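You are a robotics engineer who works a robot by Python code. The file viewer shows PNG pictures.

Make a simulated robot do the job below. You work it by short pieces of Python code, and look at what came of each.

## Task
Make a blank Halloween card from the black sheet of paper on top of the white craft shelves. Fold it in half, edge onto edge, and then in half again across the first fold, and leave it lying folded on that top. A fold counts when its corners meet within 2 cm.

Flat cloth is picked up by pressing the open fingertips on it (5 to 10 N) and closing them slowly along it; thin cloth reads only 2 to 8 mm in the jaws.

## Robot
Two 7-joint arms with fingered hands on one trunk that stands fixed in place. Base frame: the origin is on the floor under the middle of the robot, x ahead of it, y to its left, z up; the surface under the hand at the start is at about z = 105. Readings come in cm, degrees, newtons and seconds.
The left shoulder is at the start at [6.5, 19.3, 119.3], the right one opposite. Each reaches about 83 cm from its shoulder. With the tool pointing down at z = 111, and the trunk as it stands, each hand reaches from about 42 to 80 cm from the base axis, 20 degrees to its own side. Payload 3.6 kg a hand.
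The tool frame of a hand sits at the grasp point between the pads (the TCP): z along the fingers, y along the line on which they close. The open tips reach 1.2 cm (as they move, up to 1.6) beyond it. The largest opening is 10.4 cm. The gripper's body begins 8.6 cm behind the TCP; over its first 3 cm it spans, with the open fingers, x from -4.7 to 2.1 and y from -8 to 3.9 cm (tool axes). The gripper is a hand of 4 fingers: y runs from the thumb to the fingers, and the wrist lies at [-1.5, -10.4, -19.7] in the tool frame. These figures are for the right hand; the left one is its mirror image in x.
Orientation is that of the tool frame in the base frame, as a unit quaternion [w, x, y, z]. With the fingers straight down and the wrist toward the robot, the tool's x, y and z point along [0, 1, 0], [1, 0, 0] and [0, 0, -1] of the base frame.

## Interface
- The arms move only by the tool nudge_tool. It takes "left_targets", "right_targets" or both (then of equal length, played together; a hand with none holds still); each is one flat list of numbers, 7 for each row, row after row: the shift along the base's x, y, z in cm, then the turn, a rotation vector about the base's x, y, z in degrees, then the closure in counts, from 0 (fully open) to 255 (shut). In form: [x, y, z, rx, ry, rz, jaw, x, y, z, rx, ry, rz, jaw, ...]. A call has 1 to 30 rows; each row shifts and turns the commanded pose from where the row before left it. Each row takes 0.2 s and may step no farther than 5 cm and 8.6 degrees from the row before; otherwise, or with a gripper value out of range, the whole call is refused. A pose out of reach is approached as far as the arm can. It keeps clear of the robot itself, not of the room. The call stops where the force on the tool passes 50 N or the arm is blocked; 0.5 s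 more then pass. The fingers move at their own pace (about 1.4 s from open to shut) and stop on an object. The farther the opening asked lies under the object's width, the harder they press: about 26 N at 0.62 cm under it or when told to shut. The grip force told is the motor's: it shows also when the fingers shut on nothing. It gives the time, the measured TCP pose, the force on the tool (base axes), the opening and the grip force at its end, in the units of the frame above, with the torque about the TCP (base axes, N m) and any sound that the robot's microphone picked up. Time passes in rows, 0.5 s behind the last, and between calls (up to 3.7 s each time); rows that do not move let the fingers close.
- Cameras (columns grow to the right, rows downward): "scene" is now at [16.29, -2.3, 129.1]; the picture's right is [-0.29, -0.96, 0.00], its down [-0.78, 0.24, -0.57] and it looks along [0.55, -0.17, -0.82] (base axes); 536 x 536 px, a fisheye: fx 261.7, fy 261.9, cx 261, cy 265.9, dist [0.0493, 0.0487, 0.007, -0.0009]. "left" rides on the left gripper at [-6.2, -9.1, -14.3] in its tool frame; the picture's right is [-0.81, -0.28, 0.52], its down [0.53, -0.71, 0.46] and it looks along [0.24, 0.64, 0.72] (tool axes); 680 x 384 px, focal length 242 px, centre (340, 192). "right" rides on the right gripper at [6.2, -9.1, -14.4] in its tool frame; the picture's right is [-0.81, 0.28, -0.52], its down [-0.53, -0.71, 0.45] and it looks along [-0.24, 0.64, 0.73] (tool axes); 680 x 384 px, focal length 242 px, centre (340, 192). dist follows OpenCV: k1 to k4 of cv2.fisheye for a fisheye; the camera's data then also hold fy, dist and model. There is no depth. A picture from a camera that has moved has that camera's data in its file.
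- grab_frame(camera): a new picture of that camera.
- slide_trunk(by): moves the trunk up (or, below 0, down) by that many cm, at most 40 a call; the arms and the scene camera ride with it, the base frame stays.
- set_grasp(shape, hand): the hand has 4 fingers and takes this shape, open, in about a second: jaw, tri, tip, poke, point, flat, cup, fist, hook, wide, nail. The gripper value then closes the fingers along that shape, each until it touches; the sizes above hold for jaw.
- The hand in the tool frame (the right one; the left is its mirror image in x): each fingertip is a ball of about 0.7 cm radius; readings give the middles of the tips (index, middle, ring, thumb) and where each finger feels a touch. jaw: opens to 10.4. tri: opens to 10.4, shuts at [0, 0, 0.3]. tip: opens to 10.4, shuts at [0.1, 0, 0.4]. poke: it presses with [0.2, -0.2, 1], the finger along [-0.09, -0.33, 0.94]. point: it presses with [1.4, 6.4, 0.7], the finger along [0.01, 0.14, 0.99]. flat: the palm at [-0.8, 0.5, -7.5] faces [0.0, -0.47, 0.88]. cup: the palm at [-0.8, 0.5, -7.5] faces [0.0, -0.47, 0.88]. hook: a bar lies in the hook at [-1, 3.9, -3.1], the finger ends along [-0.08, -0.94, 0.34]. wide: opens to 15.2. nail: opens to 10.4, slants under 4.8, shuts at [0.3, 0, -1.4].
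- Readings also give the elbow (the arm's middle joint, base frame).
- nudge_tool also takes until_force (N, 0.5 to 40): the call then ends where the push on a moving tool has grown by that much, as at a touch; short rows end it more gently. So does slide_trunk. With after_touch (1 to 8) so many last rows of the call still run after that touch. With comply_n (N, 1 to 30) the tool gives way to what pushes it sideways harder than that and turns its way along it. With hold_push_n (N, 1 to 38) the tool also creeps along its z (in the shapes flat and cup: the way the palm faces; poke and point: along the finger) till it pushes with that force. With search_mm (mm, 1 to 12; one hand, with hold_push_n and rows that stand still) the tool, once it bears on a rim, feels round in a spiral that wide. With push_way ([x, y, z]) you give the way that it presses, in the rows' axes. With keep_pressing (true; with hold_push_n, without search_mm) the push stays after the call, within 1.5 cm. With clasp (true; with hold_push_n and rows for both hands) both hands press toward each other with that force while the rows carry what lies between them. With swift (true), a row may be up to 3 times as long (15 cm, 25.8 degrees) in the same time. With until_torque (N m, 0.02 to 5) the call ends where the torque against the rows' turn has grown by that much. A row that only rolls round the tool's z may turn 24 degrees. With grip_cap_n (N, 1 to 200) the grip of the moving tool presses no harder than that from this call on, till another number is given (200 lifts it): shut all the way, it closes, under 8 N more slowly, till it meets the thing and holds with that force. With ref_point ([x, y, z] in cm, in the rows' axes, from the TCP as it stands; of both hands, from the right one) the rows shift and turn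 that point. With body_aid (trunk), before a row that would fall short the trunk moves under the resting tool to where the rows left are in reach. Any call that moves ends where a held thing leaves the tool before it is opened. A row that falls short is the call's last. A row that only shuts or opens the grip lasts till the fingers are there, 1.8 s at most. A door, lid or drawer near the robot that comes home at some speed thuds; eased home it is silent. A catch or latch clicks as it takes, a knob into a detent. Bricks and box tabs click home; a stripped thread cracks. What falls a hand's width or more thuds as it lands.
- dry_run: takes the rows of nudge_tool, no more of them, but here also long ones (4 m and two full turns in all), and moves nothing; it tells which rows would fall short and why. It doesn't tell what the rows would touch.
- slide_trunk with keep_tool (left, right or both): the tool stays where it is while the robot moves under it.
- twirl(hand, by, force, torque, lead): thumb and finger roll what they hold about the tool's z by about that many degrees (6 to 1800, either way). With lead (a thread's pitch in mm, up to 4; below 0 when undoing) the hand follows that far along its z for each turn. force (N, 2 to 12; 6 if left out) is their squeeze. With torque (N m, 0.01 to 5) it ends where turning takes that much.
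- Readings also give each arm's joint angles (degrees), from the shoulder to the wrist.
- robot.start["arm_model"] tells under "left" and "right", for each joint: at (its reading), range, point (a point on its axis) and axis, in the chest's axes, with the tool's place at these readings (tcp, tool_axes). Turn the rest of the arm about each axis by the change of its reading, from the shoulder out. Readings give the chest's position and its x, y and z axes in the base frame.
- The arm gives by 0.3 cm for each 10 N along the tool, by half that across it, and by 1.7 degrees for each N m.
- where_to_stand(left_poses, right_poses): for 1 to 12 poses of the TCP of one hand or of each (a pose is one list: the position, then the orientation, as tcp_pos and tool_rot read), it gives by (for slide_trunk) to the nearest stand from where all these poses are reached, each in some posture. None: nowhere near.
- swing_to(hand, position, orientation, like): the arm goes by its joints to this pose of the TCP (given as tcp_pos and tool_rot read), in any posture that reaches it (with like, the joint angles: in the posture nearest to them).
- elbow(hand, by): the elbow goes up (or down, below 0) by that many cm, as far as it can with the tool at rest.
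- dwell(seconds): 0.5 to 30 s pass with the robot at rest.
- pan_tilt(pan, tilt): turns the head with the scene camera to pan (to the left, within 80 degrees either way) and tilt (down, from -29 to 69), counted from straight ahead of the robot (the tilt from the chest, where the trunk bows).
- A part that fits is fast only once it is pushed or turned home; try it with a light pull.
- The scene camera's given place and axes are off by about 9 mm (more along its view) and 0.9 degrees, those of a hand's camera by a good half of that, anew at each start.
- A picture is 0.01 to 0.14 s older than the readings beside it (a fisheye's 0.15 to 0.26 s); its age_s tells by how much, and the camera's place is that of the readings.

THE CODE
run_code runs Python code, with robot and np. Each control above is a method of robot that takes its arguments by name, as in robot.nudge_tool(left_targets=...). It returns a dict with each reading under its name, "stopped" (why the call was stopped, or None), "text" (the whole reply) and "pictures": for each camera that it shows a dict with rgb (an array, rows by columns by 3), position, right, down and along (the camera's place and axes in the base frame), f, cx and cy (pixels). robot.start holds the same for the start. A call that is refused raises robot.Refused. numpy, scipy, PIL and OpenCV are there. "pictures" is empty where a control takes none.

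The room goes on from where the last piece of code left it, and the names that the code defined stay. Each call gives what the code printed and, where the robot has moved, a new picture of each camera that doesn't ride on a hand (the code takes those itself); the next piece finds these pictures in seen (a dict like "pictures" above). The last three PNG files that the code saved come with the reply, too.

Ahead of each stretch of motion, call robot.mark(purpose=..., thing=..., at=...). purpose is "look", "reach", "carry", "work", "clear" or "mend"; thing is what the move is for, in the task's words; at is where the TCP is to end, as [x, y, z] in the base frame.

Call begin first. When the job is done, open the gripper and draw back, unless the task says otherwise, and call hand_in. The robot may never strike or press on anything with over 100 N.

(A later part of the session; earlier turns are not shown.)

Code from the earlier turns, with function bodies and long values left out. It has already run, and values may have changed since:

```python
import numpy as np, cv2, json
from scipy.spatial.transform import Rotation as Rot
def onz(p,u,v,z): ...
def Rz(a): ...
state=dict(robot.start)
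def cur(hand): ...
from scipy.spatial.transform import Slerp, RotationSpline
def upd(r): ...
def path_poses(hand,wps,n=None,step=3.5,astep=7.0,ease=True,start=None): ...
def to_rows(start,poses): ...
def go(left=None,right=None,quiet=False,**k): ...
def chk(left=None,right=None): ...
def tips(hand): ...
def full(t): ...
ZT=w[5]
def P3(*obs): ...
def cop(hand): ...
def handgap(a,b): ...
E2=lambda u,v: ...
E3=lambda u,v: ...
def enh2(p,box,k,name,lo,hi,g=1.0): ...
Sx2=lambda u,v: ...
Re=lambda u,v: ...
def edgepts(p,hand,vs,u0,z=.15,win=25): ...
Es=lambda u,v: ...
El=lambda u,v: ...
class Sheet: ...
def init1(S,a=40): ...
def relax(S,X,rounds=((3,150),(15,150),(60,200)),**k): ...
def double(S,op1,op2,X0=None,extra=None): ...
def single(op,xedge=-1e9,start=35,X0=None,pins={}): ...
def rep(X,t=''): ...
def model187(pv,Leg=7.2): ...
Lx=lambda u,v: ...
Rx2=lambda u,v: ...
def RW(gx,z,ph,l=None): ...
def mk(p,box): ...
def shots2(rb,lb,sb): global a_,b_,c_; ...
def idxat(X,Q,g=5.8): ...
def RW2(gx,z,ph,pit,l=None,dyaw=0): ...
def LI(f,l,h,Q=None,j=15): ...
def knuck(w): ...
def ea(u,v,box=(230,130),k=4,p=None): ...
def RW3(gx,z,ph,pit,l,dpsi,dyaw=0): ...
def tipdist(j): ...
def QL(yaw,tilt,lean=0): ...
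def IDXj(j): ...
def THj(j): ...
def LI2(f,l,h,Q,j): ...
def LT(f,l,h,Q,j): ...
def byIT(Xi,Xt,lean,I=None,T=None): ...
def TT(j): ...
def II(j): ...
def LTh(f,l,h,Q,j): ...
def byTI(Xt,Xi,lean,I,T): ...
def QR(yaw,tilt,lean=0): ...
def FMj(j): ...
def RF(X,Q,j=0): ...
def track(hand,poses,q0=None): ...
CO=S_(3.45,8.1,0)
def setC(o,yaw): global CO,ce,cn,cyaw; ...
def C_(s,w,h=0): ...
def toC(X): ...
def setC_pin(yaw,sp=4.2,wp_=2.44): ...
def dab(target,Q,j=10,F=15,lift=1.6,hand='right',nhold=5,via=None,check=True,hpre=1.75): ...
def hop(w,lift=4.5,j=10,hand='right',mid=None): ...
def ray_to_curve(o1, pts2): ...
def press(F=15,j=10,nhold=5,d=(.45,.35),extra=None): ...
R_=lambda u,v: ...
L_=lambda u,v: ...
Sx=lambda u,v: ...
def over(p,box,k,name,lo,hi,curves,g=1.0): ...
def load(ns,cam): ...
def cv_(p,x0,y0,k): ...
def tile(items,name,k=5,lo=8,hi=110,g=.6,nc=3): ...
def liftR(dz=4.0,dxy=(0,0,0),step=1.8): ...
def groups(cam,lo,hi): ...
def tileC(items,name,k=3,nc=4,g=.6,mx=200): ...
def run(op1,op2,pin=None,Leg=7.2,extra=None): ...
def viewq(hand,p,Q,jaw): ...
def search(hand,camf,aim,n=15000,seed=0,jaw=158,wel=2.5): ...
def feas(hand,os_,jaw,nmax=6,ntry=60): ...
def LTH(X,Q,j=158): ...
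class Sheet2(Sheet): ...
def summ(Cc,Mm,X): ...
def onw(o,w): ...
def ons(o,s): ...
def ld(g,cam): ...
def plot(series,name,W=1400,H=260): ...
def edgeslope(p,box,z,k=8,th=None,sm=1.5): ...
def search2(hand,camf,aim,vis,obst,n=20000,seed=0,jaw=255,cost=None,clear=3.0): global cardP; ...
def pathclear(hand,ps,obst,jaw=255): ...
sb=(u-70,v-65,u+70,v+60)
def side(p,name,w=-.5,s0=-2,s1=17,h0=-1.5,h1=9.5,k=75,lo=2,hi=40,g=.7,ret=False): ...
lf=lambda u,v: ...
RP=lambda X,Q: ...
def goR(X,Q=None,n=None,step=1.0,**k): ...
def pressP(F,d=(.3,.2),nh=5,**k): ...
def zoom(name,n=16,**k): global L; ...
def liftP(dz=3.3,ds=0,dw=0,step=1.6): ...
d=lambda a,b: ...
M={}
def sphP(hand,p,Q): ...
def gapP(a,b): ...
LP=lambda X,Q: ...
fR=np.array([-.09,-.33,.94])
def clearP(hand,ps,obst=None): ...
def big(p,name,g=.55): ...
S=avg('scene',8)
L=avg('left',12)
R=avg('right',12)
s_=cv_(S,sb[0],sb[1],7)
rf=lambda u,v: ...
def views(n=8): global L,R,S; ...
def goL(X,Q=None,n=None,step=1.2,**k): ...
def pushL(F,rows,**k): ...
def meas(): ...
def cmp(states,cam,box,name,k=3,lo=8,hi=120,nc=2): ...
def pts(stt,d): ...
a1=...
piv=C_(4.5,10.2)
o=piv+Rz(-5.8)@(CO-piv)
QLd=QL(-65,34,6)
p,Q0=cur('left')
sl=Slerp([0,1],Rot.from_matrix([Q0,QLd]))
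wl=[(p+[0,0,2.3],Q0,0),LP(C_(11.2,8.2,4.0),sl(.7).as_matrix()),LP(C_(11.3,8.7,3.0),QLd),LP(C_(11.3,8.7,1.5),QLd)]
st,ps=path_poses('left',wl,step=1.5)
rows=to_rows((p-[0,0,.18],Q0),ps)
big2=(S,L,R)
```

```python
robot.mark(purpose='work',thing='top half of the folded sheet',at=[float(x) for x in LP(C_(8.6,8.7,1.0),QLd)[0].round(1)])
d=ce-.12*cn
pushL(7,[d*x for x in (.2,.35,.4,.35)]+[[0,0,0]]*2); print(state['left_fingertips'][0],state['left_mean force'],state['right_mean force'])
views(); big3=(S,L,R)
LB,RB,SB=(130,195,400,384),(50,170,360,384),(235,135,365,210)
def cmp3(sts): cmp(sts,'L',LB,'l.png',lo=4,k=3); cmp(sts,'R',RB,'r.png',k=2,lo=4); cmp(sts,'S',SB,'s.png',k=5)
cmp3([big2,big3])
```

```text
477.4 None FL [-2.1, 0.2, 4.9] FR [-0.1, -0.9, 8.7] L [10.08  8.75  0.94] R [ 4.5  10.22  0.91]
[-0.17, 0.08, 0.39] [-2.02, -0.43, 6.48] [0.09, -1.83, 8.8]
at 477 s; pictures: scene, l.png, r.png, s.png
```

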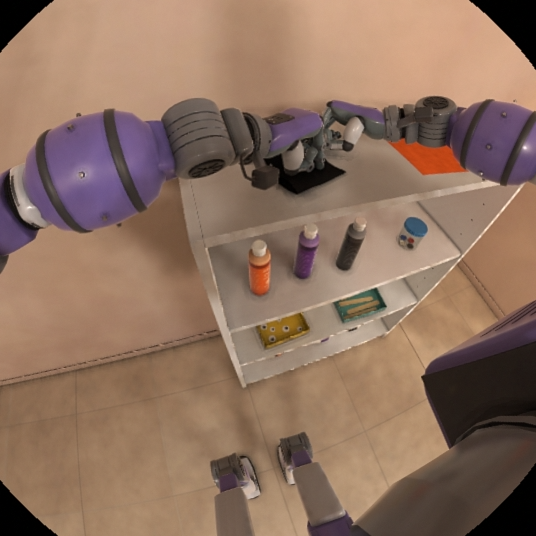

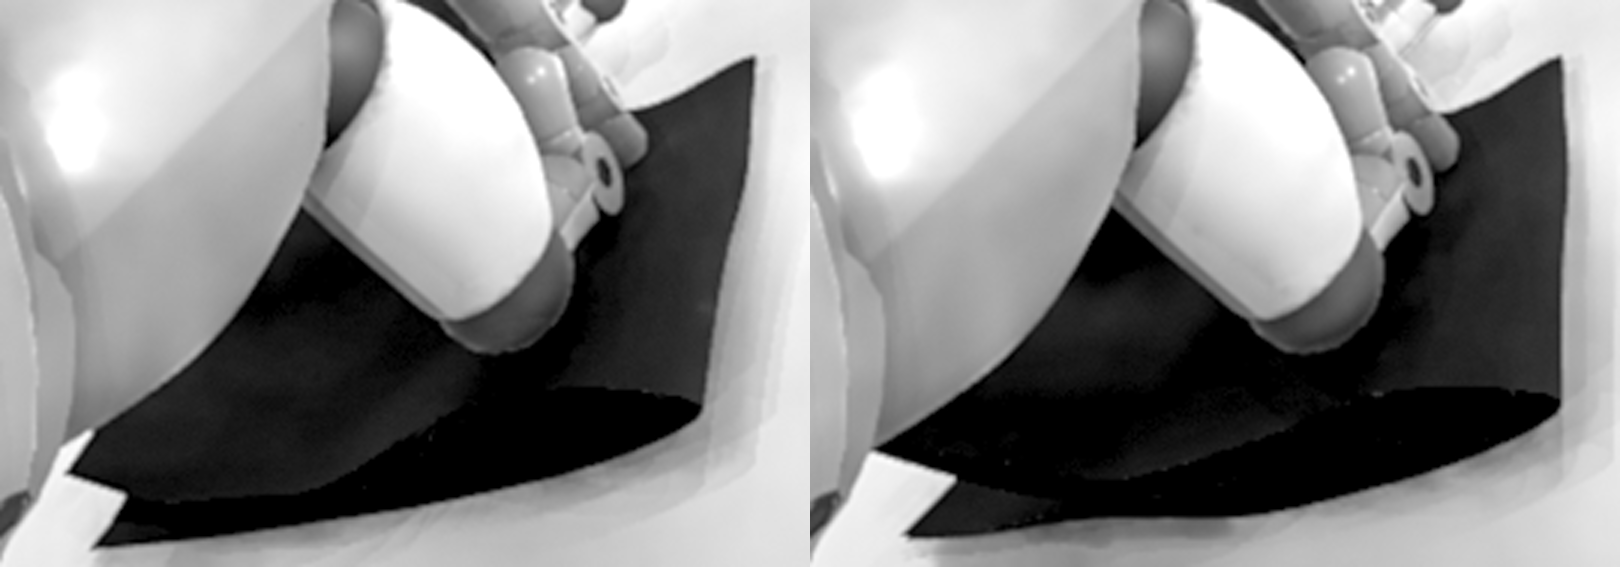

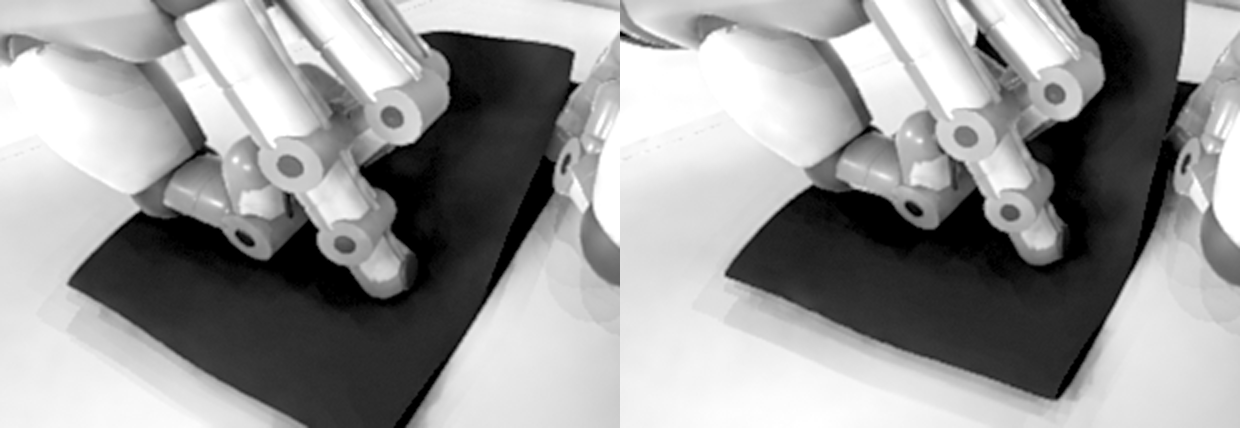

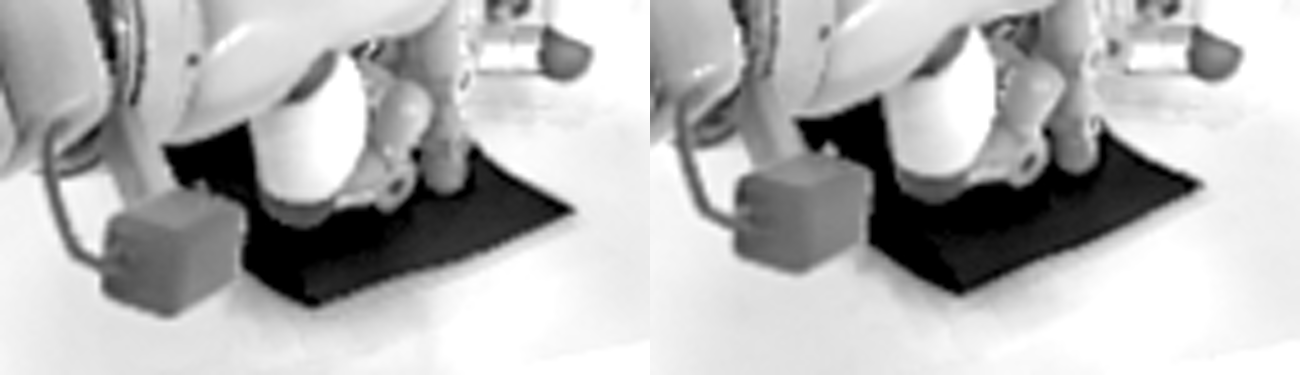

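```python
robot.mark(purpose='mend',thing='lower half of the folded sheet',at=[float(x) for x in LP(C_(11.6,8.6,1.0),QLd)[0].round(1)])
pushL(7,[-d*x for x in (.3,.45,.45,.3)]+[[0,0,0]]); print(state['left_fingertips'][0])
views(); big4=(S,L,R); cmp3([big2,big4])
```

```text
479.0 None FL [1.8, -1.6, 6.8] FR [-0.4, 0.1, 9.1] L [11.46  8.59  0.98] R [ 4.59 10.26  0.88]
[-0.24, 0.16, 0.41]
at 479 s; pictures: scene, l.png, r.png, s.png
```

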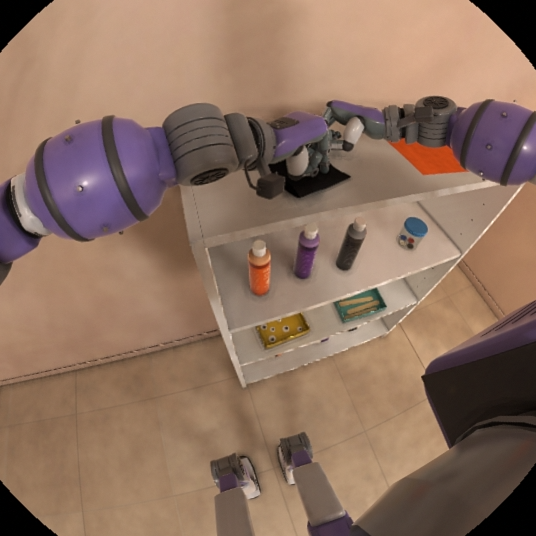

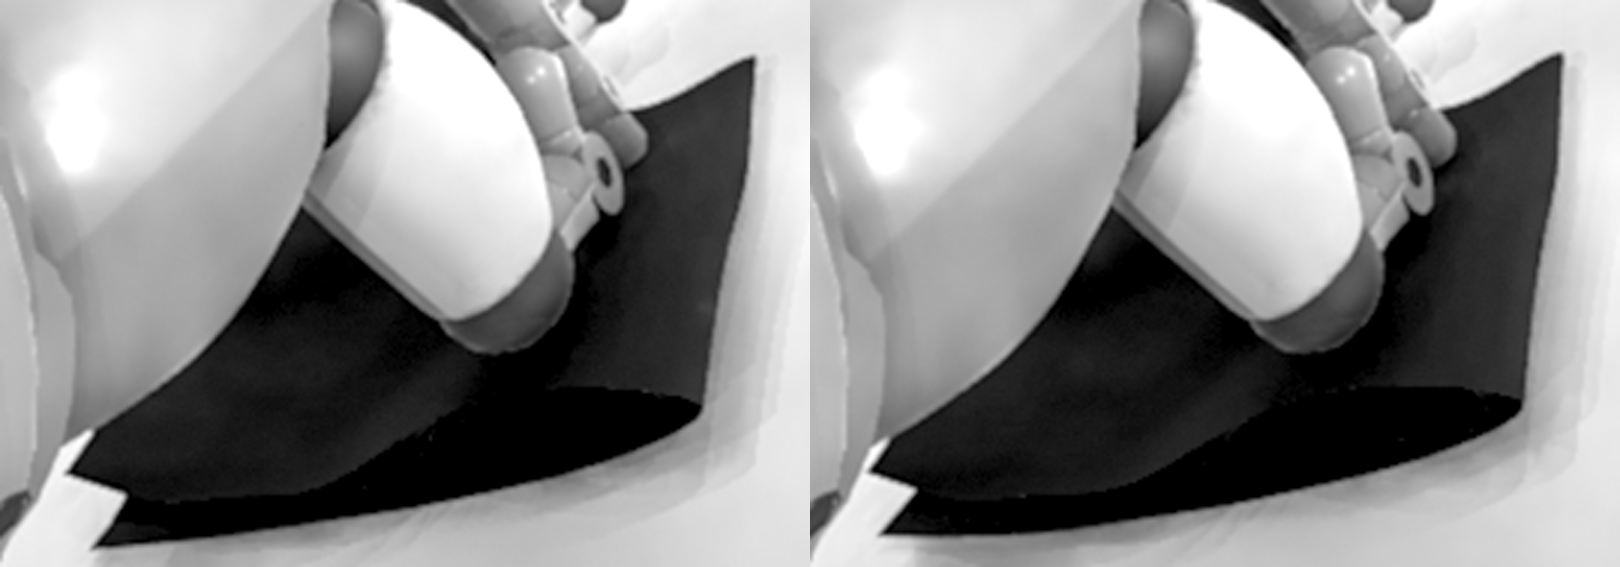

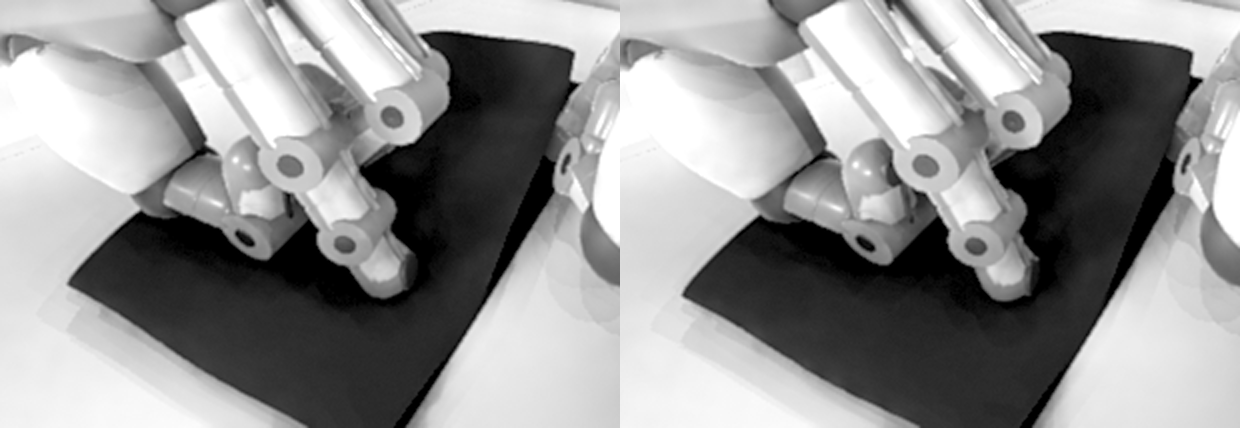

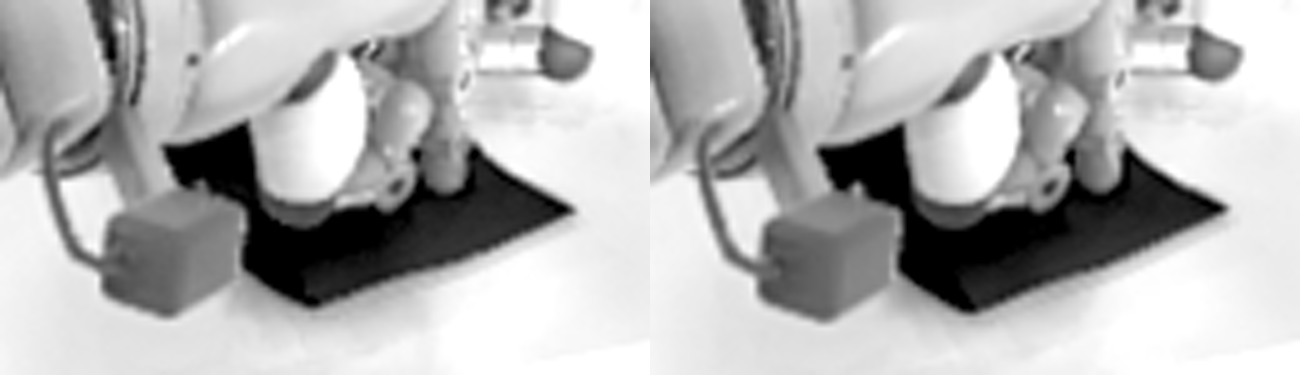

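```python
p,Q0=cur('right'); f=Q0@fR
for yaw in (100,92,85):
    Qf=QR(yaw,8,0); sl=Slerp([0,1],Rot.from_matrix([Q0,Qf]))
    wr=[(p-f*1.2-cn*1.0,Q0,0),(C_(5.5,17,4.0),sl(.4).as_matrix(),0),(C_(8,25,3.5),Qf,0)]
    st,ps=path_poses('right',wr,step=3); rows=to_rows((p-[0,0,.25],Q0),ps)
    tipf=np.array([-1,10.6,-2]); pin=C_(8.5,9,1)-Qf@tipf
    st2,ps2=path_poses('right',[(pin,Qf,0)],start=ps[-1][:2]); 
    C,Rr=sphP('right',pin,Qf)
    print(yaw,len(rows),[x[1] for x in clearP('right',ps)],full(chk(right=rows+to_rows(st2,ps2)))[:200],track('right',[x[:2] for x in ps+ps2])[-1],'wrist',C[-2].round(1),'cam',toC(C[-1]))
```

```text
100 16 [0.9, 1.4, 1.9, 2.4, 2.7, 3.0, 3.1, 3.1, 3.0, 3.0, 2.9, 2.8, 2.7, 2.6, 2.5, 2.3] every row is in reach (array([ -41.,  129.,   46.,   57.,  160.,  -90., -108.]), np.float64(0.0)) wrist [ 55.1 -45.8 120.4] cam [15.7  30.23 10.54]
92 15 [0.9, 1.5, 2.0, 2.4, 2.8, 3.0, 3.1, 3.0, 3.0, 2.9, 2.8, 2.7, 2.6, 2.5, 2.3] every row is in reach (array([-53., 117.,  74.,  68., 142., -86., -90.]), np.float64(0.0)) wrist [ 51.9 -46.2 120.4] cam [18.59 29.03 10.54]
85 14 [0.9, 1.5, 2.0, 2.5, 2.9, 3.1, 3.0, 3.0, 2.9, 2.9, 2.7, 2.6, 2.5, 2.3] every row is in reach (array([-51., 111.,  74.,  77., 140., -79., -83.]), np.float64(0.0)) wrist [ 49.1 -46.2 120.4] cam [20.95 27.65 10.54]
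at 479 s; pictures: scene
```

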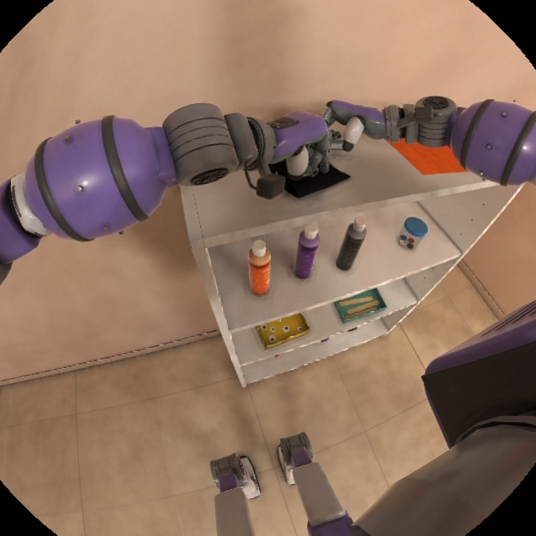

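```python
Qf=QR(96,8,0); sl=Slerp([0,1],Rot.from_matrix([Q0,Qf]))
wr=[(p-f*.6,Q0,0),(p-f*1.6-cn*1.3,Q0,0),(C_(5.5,17.5,4.2),sl(.4).as_matrix(),0),(C_(7.5,25.5,3.5),Qf,0)]
st,ps=path_poses('right',wr,step=3); rows=to_rows((p-[0,0,.25],Q0),ps)
robot.mark(purpose='reach',thing='lower half of the folded sheet',at=[float(x) for x in (C_(8.5,9,1)-Qf@tipf).round(1)])
r=go(right=rows)
r=upd(robot.set_grasp(shape='flat',hand='right')); print(state['right_fingertips'],[toC(x) for x in tips('right')],state['left_contact_force'],toC(tips('left')[0]))
views(); enh2(S,(250,80,430,210),6,'s.png',10,220,.7)
```

```text
t 482.9 stopped None
  right [54.33, -38.17, 108.43] [-0.011, -0.025, 0.996, 0.08] F [0.6, -0.2, -0.7] gap 0.0 0.1 q [-54.6, 142.5, 74.3, 11.1, 144.6, -115.7, -107.1]
   > right hand out of reach, approached as far as the arm can: row 16 (row 16: joint 6 at its end (1 is at the shoulder); short by 0.7 cm and 4.0 degrees)
   > right joints allow a turn about the tool's z of: [0.0, 0.0]
[[1.09, 9.43, -2.07], [-1.03, 10.26, -1.6], [-3.2, 9.04, -1.57], [4.26, 5.5, -4.55]] [array([ 7.36, 15.63,  7.25]), array([ 5.15, 15.  ,  6.88]), array([ 3.15, 16.46,  6.62]), array([11.  , 19.49,  9.13])] [-0.3, 1.6, 4.3] [11.23  8.73  0.98]
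at 484 s; pictures: scene, r.png, l.png, s.png
```

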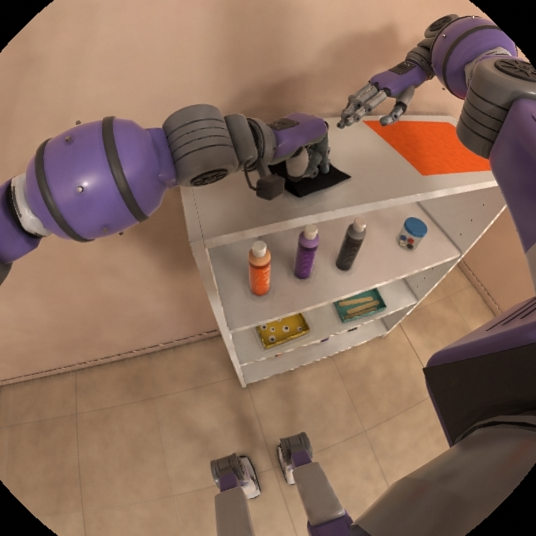

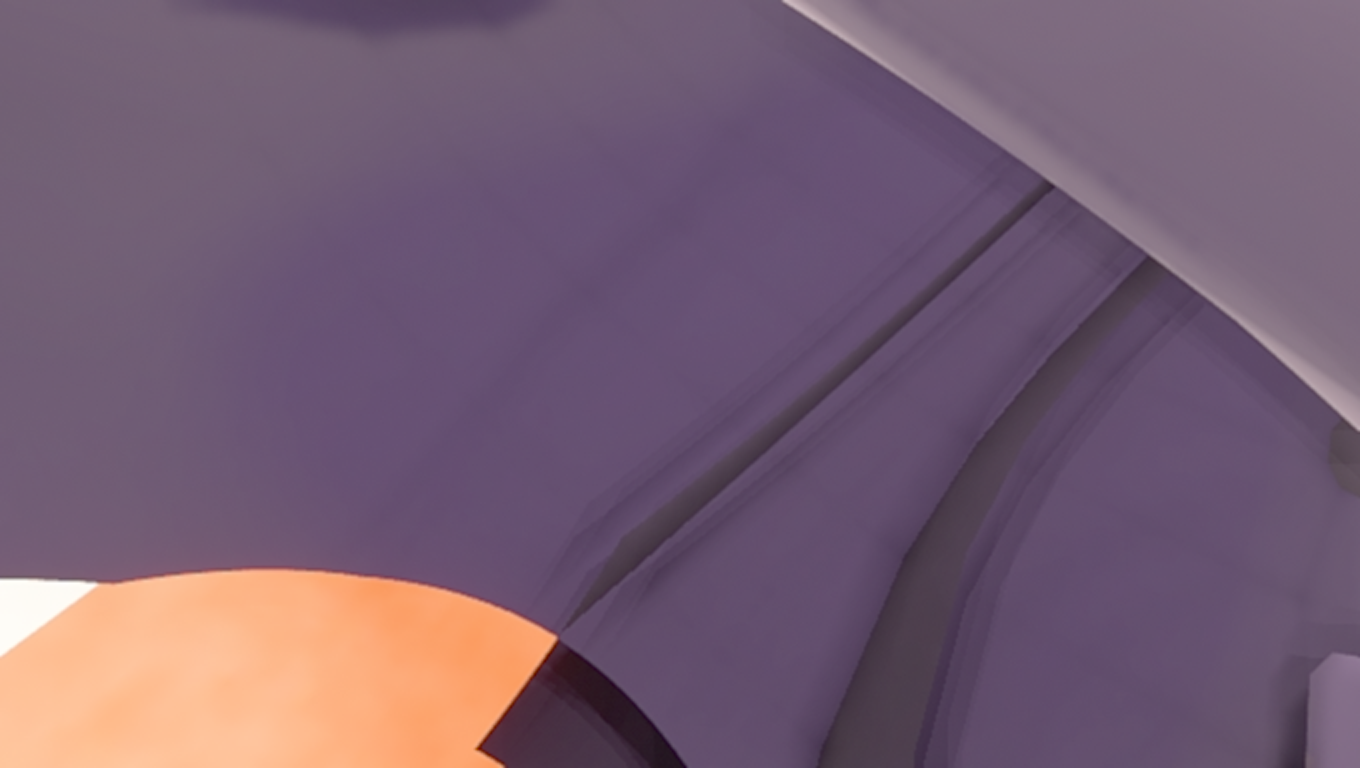

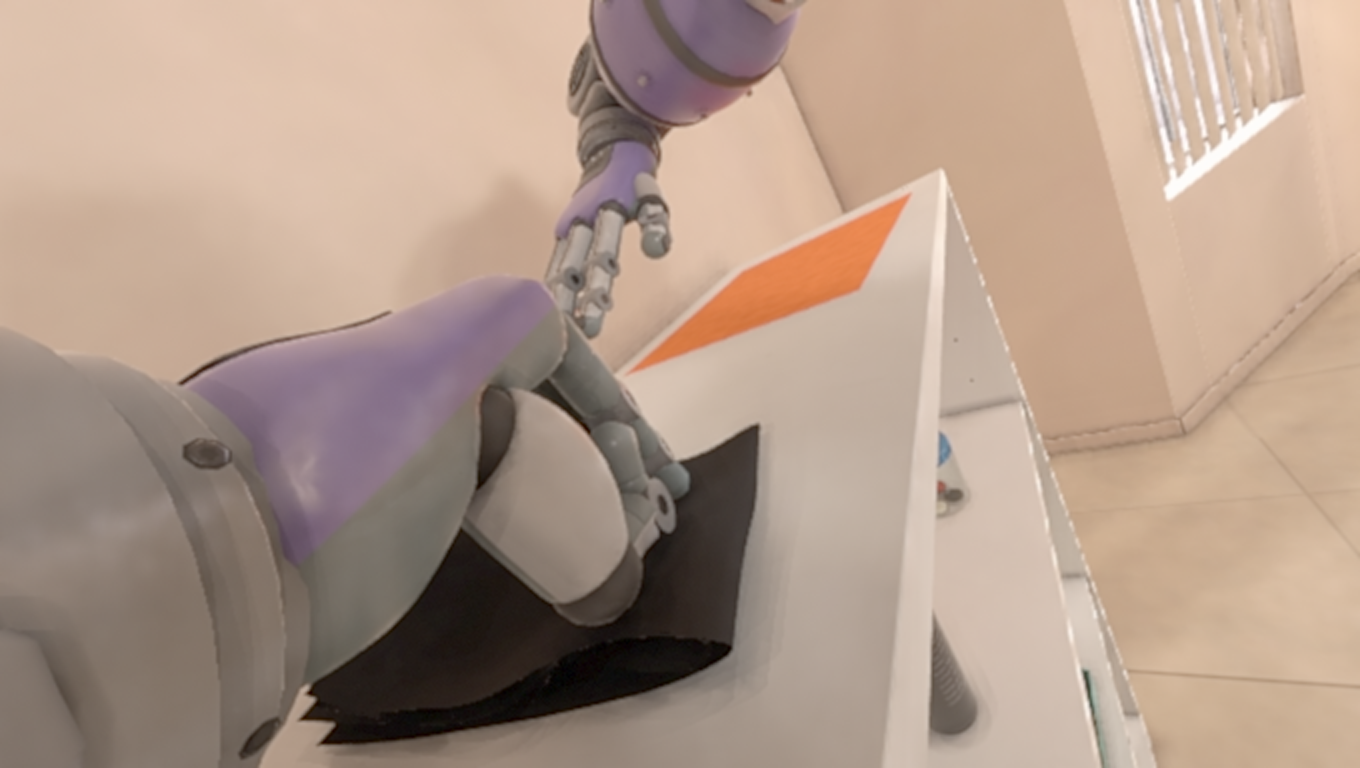

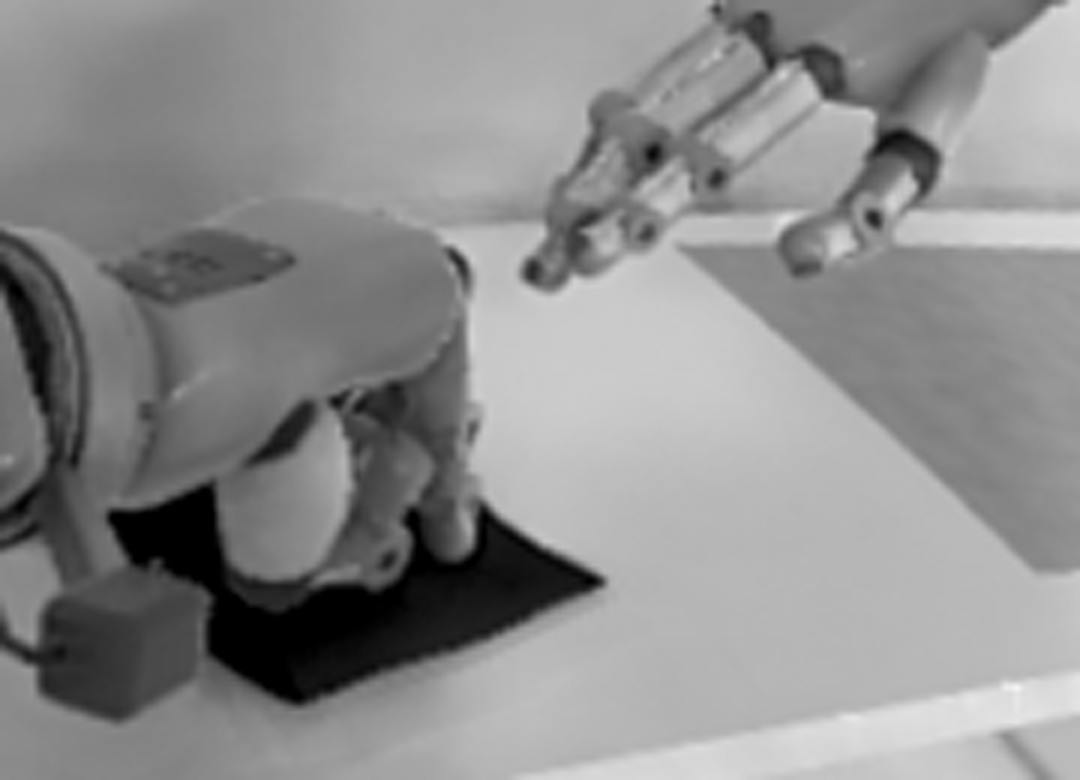

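```python
FF=np.array(state['right_fingertips'])
RFl=lambda X,Q:(np.array(X)-Q@FF[1],Q,0)
FK=[(FF[0],.8),(FF[1],.8),(FF[2],.8),(FF[3],.9),((3.3,.3,-7.2),1.4),((2,-2.5,-9.5),2.0),((-1,0,-9.5),2.3),((-1.3,-1.5,-11.5),3.3),((-1.4,-5.5,-15),3.6),((-1.5,-10.4,-19.7),4.6),((6.2,-9.1,-14.4),2.8)]
def sphF(p,Q): return np.array([p+Q@np.array(s[0],float) for s in FK]),np.array([s[1] for s in FK])
for ang in [(80,16,-8),(75,16,-8),(85,18,-8)]:
    Qf=QR(*ang); p,Q0=cur('right'); sl=Slerp([0,1],Rot.from_matrix([Q0,Qf]))
    wr=[RFl(C_(6.8,14.6,4.6),sl(.7).as_matrix()),RFl(C_(7.8,13.2,1.9),Qf)]
    st,pr=path_poses('right',wr,step=2.5); rr=to_rows(st,pr)
    st2,ps2=path_poses('right',[RFl(C_(7.8,9.2,1.0),Qf)],start=pr[-1][:2],step=1.5)
    C,Rr=sphF(*ps2[-1][:2]); print(ang,len(rr),[toC(c) for c in C[:4]],(C[:,2]-Rr-ZT).round(1),full(chk(right=rr+to_rows(st2,ps2)))[:200],track('right',[x[:2] for x in pr+ps2])[-1])
```

```text
(80, 16, -8) 5 [array([10.12,  9.34,  0.93]), array([7.8, 9.2, 1. ]), array([ 6.13, 11.05,  0.94]), array([14.76, 12.4 ,  1.77])] [0.1 0.2 0.1 0.9 1.6 2.6 3.4 4.  5.9 8.1 4.1] every row is in reach (array([-55., 105.,  75.,  84., 146., -67., -90.]), np.float64(0.0))
(75, 16, -8) 6 [array([10.12,  9.14,  0.93]), array([7.8, 9.2, 1. ]), array([ 6.3 , 11.19,  0.94]), array([15.02, 11.78,  1.77])] [0.1 0.2 0.1 0.9 1.6 2.6 3.4 4.  5.9 8.1 4.1] every row is in reach (array([-53., 101.,  74.,  90., 143., -61., -84.]), np.float64(0.0))
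(85, 18, -8) 5 [array([10.1 ,  9.55,  0.89]), array([7.8, 9.2, 1. ]), array([ 5.97, 10.88,  0.9 ]), array([14.45, 13.05,  1.59])] [0.1 0.2 0.1 0.7 1.2 2.1 3.  3.5 5.2 7.2 3.3] every row is in reach (array([-58., 109.,  77.,  76., 150., -73., -97.]), np.float64(0.0))
at 484 s; pictures: scene
```

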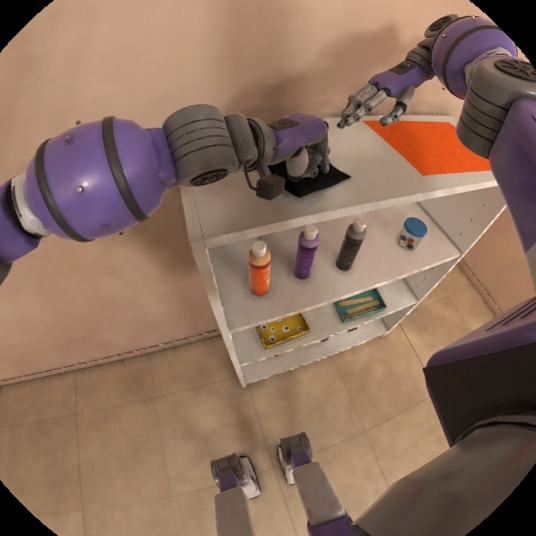

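```python
Qf=QR(85,16,-8); p,Q0=cur('right'); sl=Slerp([0,1],Rot.from_matrix([Q0,Qf]))
pL,QL0=cur('left'); QLd=QL(-65,30,4)
wl=[(pL+[0,0,3.3],QL0,0),LP(C_(9.5,8.2,6.8),QLd),LP(C_(5.6,7.6,8.3),QLd)]
stl,pl=path_poses('left',wl,step=2.2); rl=to_rows((pL-[0,0,.18],QL0),pl)
wr=[RFl(C_(6.8,14.8,4.6),sl(.7).as_matrix()),RFl(C_(7.8,13.2,1.9),Qf)]
st,pr=path_poses('right',wr,n=len(rl)); rr=to_rows(st,pr)
print(len(rl),full(chk(left=rl,right=rr)))
robot.mark(purpose='reach',thing='both halves of the folded sheet',at=[float(x) for x in pl[-1][0].round(1)])
r=go(left=rl,right=rr); print(toC(tips('left')[0]),[toC(x) for x in tips('right')])
views()
```

```text
7 every row is in reach
t 485.9 stopped None
  left [53.11, -20.6, 113.26] [0.257, 0.941, 0.219, 0.023] F [-0.6, 0.6, 0.0] gap 0.0 0.0 q [125.2, 14.8, -91.8, 89.7, -99.1, 25.2, -155.9]
  right [50.82, -36.43, 102.13] [0.073, 0.031, 0.988, 0.133] F [0.8, 0.2, -0.7] gap 0.0 0.1 q [-58.1, 111.1, 78.8, 66.4, 147.5, -81.3, -98.5]
   > left joints allow a turn about the tool's z of: [0.0, 0.0]
   > right joints allow a turn about the tool's z of: [250.0, -90.0]
[5.89 7.32 8.3 ] [array([10.12, 13.69,  1.74]), array([ 7.81, 13.01,  2.21]), array([ 5.87, 14.58,  2.74]), array([14.3 , 17.09,  2.8 ])]
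at 486 s; pictures: scene, s.png, r.png, l.png
```

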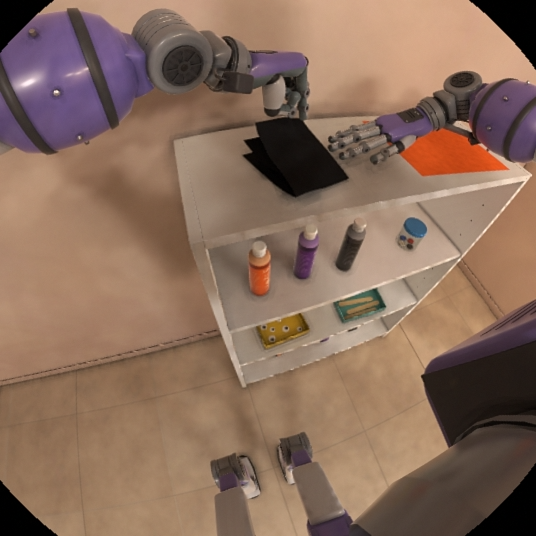

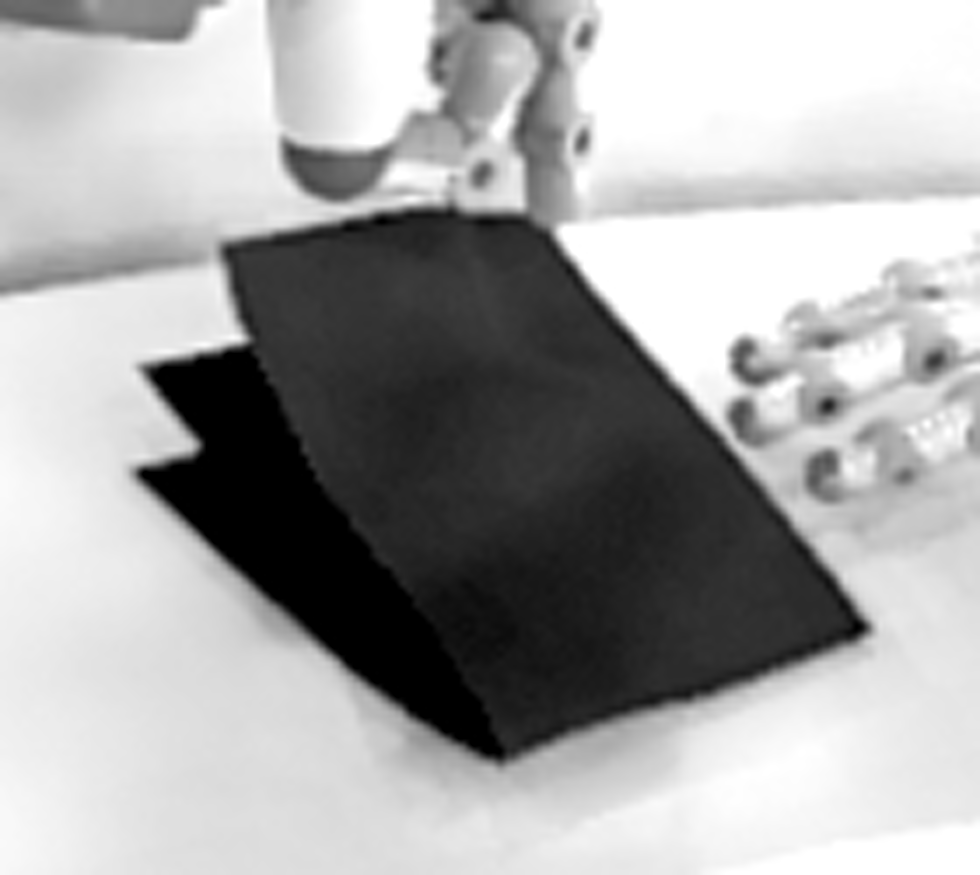

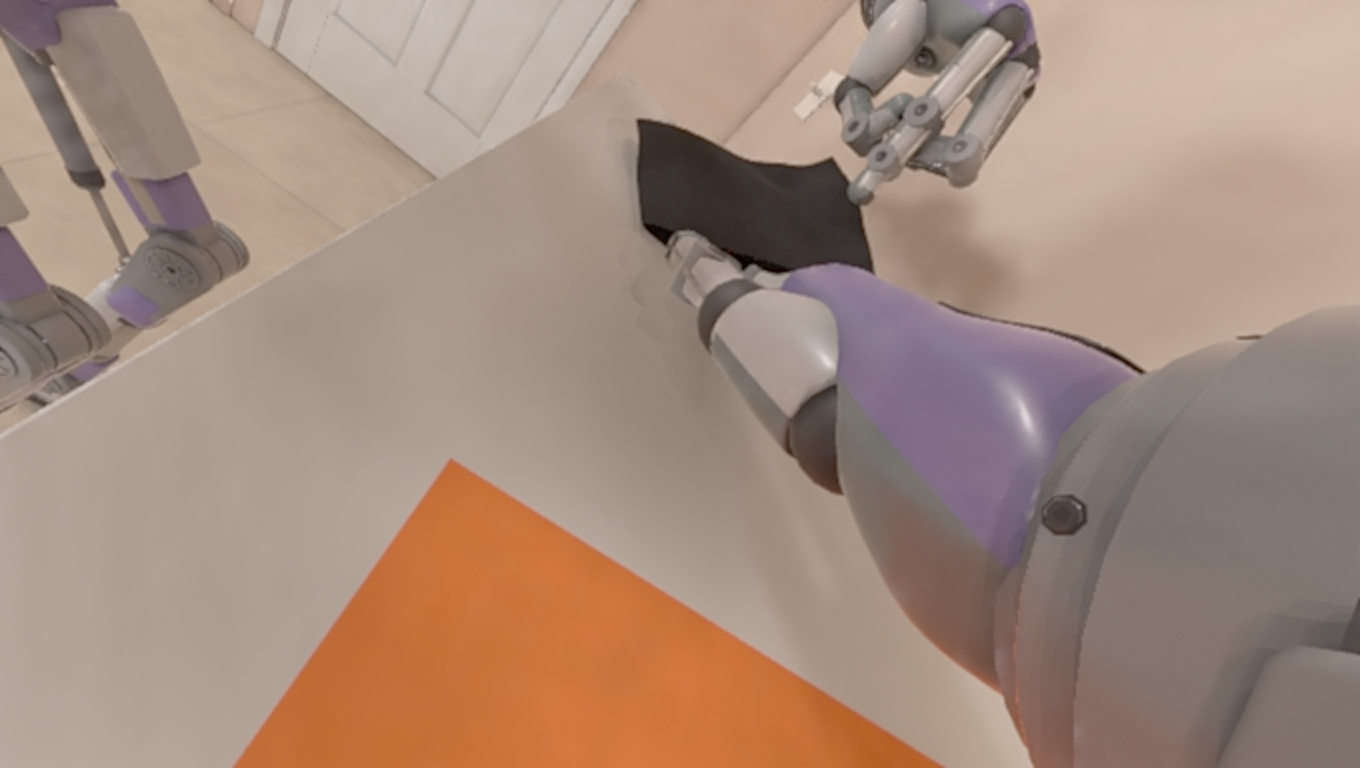

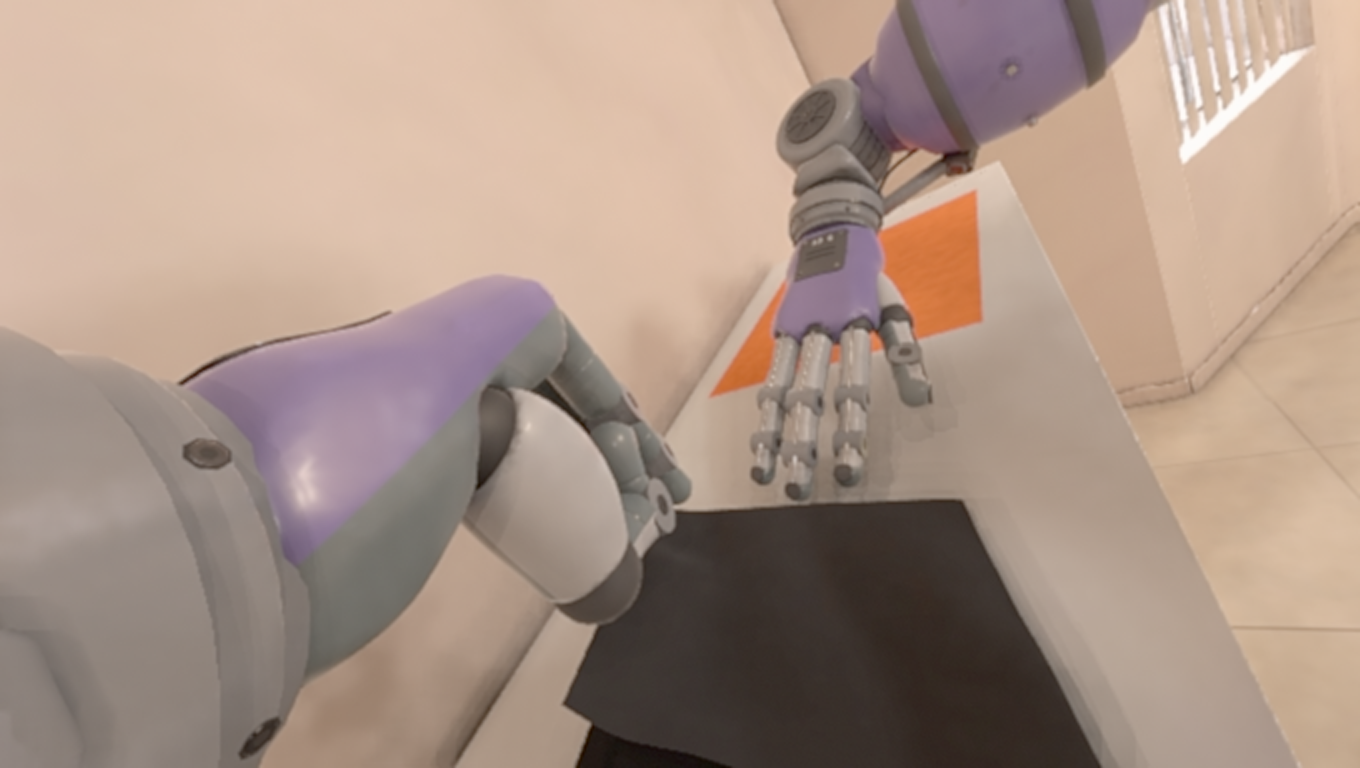

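```python
print(state['right_fingertips']); FF=np.array(state['right_fingertips'])
def obsf():
    global s_,lf,rf
    s_=cv_(S,sb[0],sb[1],7); lf=lambda u,v:(L,u/2-.25,v/2-.25); rf=lambda u,v:(R,u/2-.25,v/2-.25)
def tri_(d):
    for nm,obs in d.items():
        X,e=P3(*obs); M[nm]=X; print(nm,X.round(2),toC(X),e)
obsf()
tri_({'apex':(s_(872,630),lf(962,499),rf(643,225)),'nose':(s_(502,764),rf(637,119)),'c4':(s_(220,245),lf(563,704),rf(832,157))})
# top ridge: points of the left picture on the rays' crossing with the right picture's ridge line
for u,v in [(850,503),(800,505),(740,509),(690,512)]:
    print(u,[toC(onz(*lf(u,v),ZT+h)) for h in (1.5,2.5,3.5,4.5)])
for u,v in [(800,535),(740,450),(660,355),(548,228)]:
    print('S',[toC(onz(*s_(u,v),ZT+h)) for h in (1.5,2.5,3.5,4.5)])
enh2(R,(300,45,450,150),8,'a.png',5,120,.6)
```

```text
[[1.1, 9.4, -2.12], [-1.01, 10.64, -1.96], [-3.34, 9.71, -2.44], [4.1, 5.61, -4.72]]
apex [ 45.12 -26.52 105.26] [14.51 11.57  0.48] [0.06, 0.06, 0.01]
nose [ 42.13 -15.6  105.96] [15.56  0.3   1.19] [0.07, 0.07]
c4 [ 53.03 -13.15 112.71] [ 4.39 -0.22  7.94] [0.04, 0.08, 0.04]
850 [array([10.08, 11.95,  1.5 ]), array([10.44, 10.82,  2.5 ]), array([10.8 ,  9.68,  3.5 ]), array([11.16,  8.55,  4.5 ])]
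800 [array([ 7.55, 12.69,  1.5 ]), array([ 8.07, 11.51,  2.5 ]), array([ 8.59, 10.33,  3.5 ]), array([9.12, 9.15, 4.5 ])]
740 [array([ 3.96, 13.61,  1.5 ]), array([ 4.71, 12.38,  2.5 ]), array([ 5.46, 11.14,  3.5 ]), array([6.21, 9.9 , 4.5 ])]
690 [array([ 0.37, 14.57,  1.5 ]), array([ 1.35, 13.27,  2.5 ]), array([ 2.33, 11.97,  3.5 ]), array([ 3.3 , 10.67,  4.5 ])]
S [array([11.79, 11.28,  1.5 ]), array([12.95, 10.06,  2.5 ]), array([14.11,  8.83,  3.5 ]), array([15.28,  7.6 ,  4.5 ])]
S [array([ 7.98, 12.48,  1.5 ]), array([ 9.31, 11.2 ,  2.5 ]), array([10.64,  9.92,  3.5 ]), array([11.96,  8.64,  4.5 ])]
S [array([ 2.92, 13.74,  1.5 ]), array([ 4.46, 12.41,  2.5 ]), array([ 6.01, 11.07,  3.5 ]), array([7.55, 9.74, 4.5 ])]
S [array([-5.47, 15.79,  1.5 ]), array([-3.57, 14.37,  2.5 ]), array([-1.66, 12.95,  3.5 ]), array([ 0.24, 11.53,  4.5 ])]
at 486 s; pictures: a.png
```

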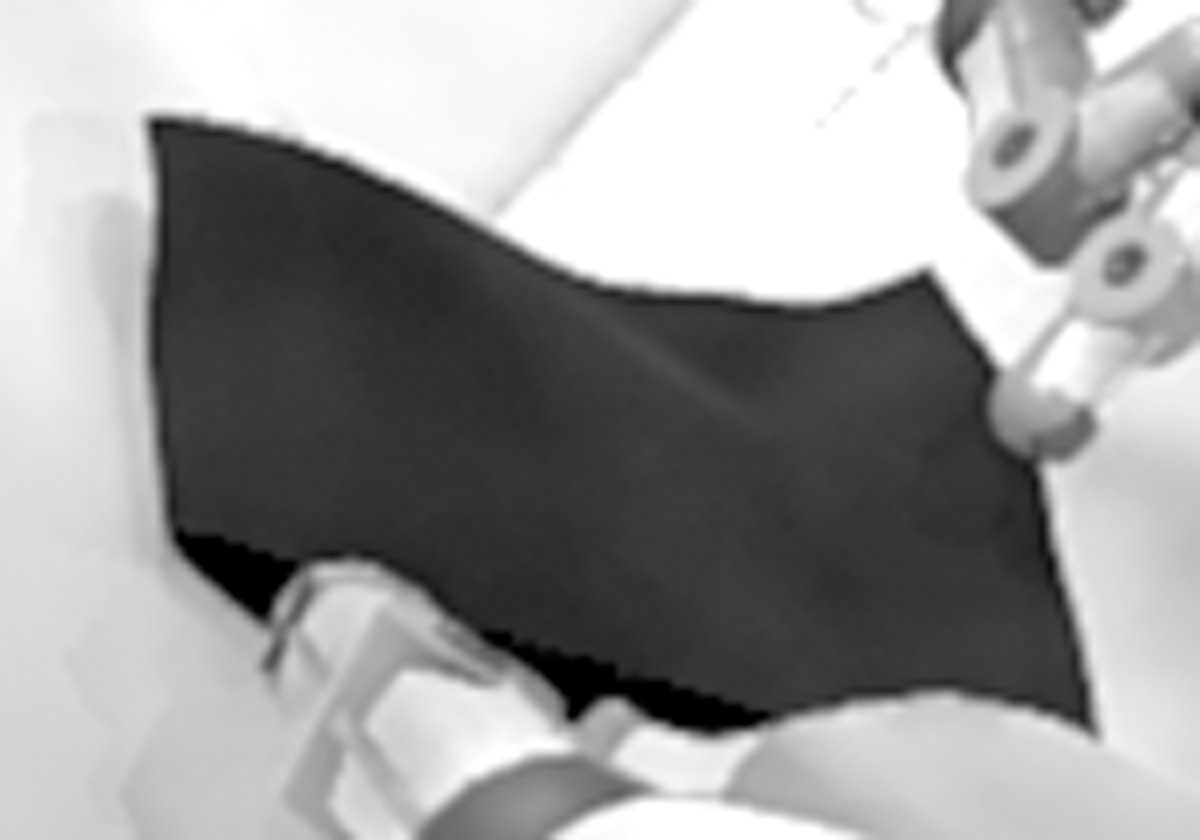

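```python
RIx=lambda X,Q:(np.array(X)-Q@FF[0],Q,0)
Qf=QR(86,16,-5)
wr=[RIx(C_(9.9,12.4,1.45),Qf),RIx(C_(10.0,10.8,1.42),Qf),RIx(C_(10.1,9.6,1.25),Qf)]
st,pr=path_poses('right',wr,step=.9); rr=to_rows(st,pr); print(len(rr),full(chk(right=rr)))
robot.mark(purpose='reach',thing='lower half of the folded sheet',at=[float(x) for x in pr[-1][0].round(1)])
go(right=rr,quiet=True); print([toC(x) for x in tips('right')],state['right_contact_force'])
pressP(8,d=(.25,.2),nh=5); print([toC(x) for x in tips('right')],state.get('right_touch'),toC(cop('right')))
views()
```

```text
7 every row is in reach
[array([10.28,  9.46,  1.29]), array([7.83, 8.81, 1.59]), array([ 5.86, 10.38,  2.02]), array([14.26, 12.94,  2.37])] [-0.5, -0.3, 0.8]
489.4 None [0.13, -0.02, 5.2] [0.1, 0.2, 1.1] [10.25  9.43  0.97]
[array([10.25,  9.43,  0.97]), array([7.63, 8.91, 0.84]), array([ 5.85, 10.49,  1.05]), array([14.25, 13.09,  1.28])] [[-0.37, 0.36, 0.95], None, None, None] [8.87 8.06 0.2 ]
at 490 s; pictures: scene, s.png, r.png, l.png
```

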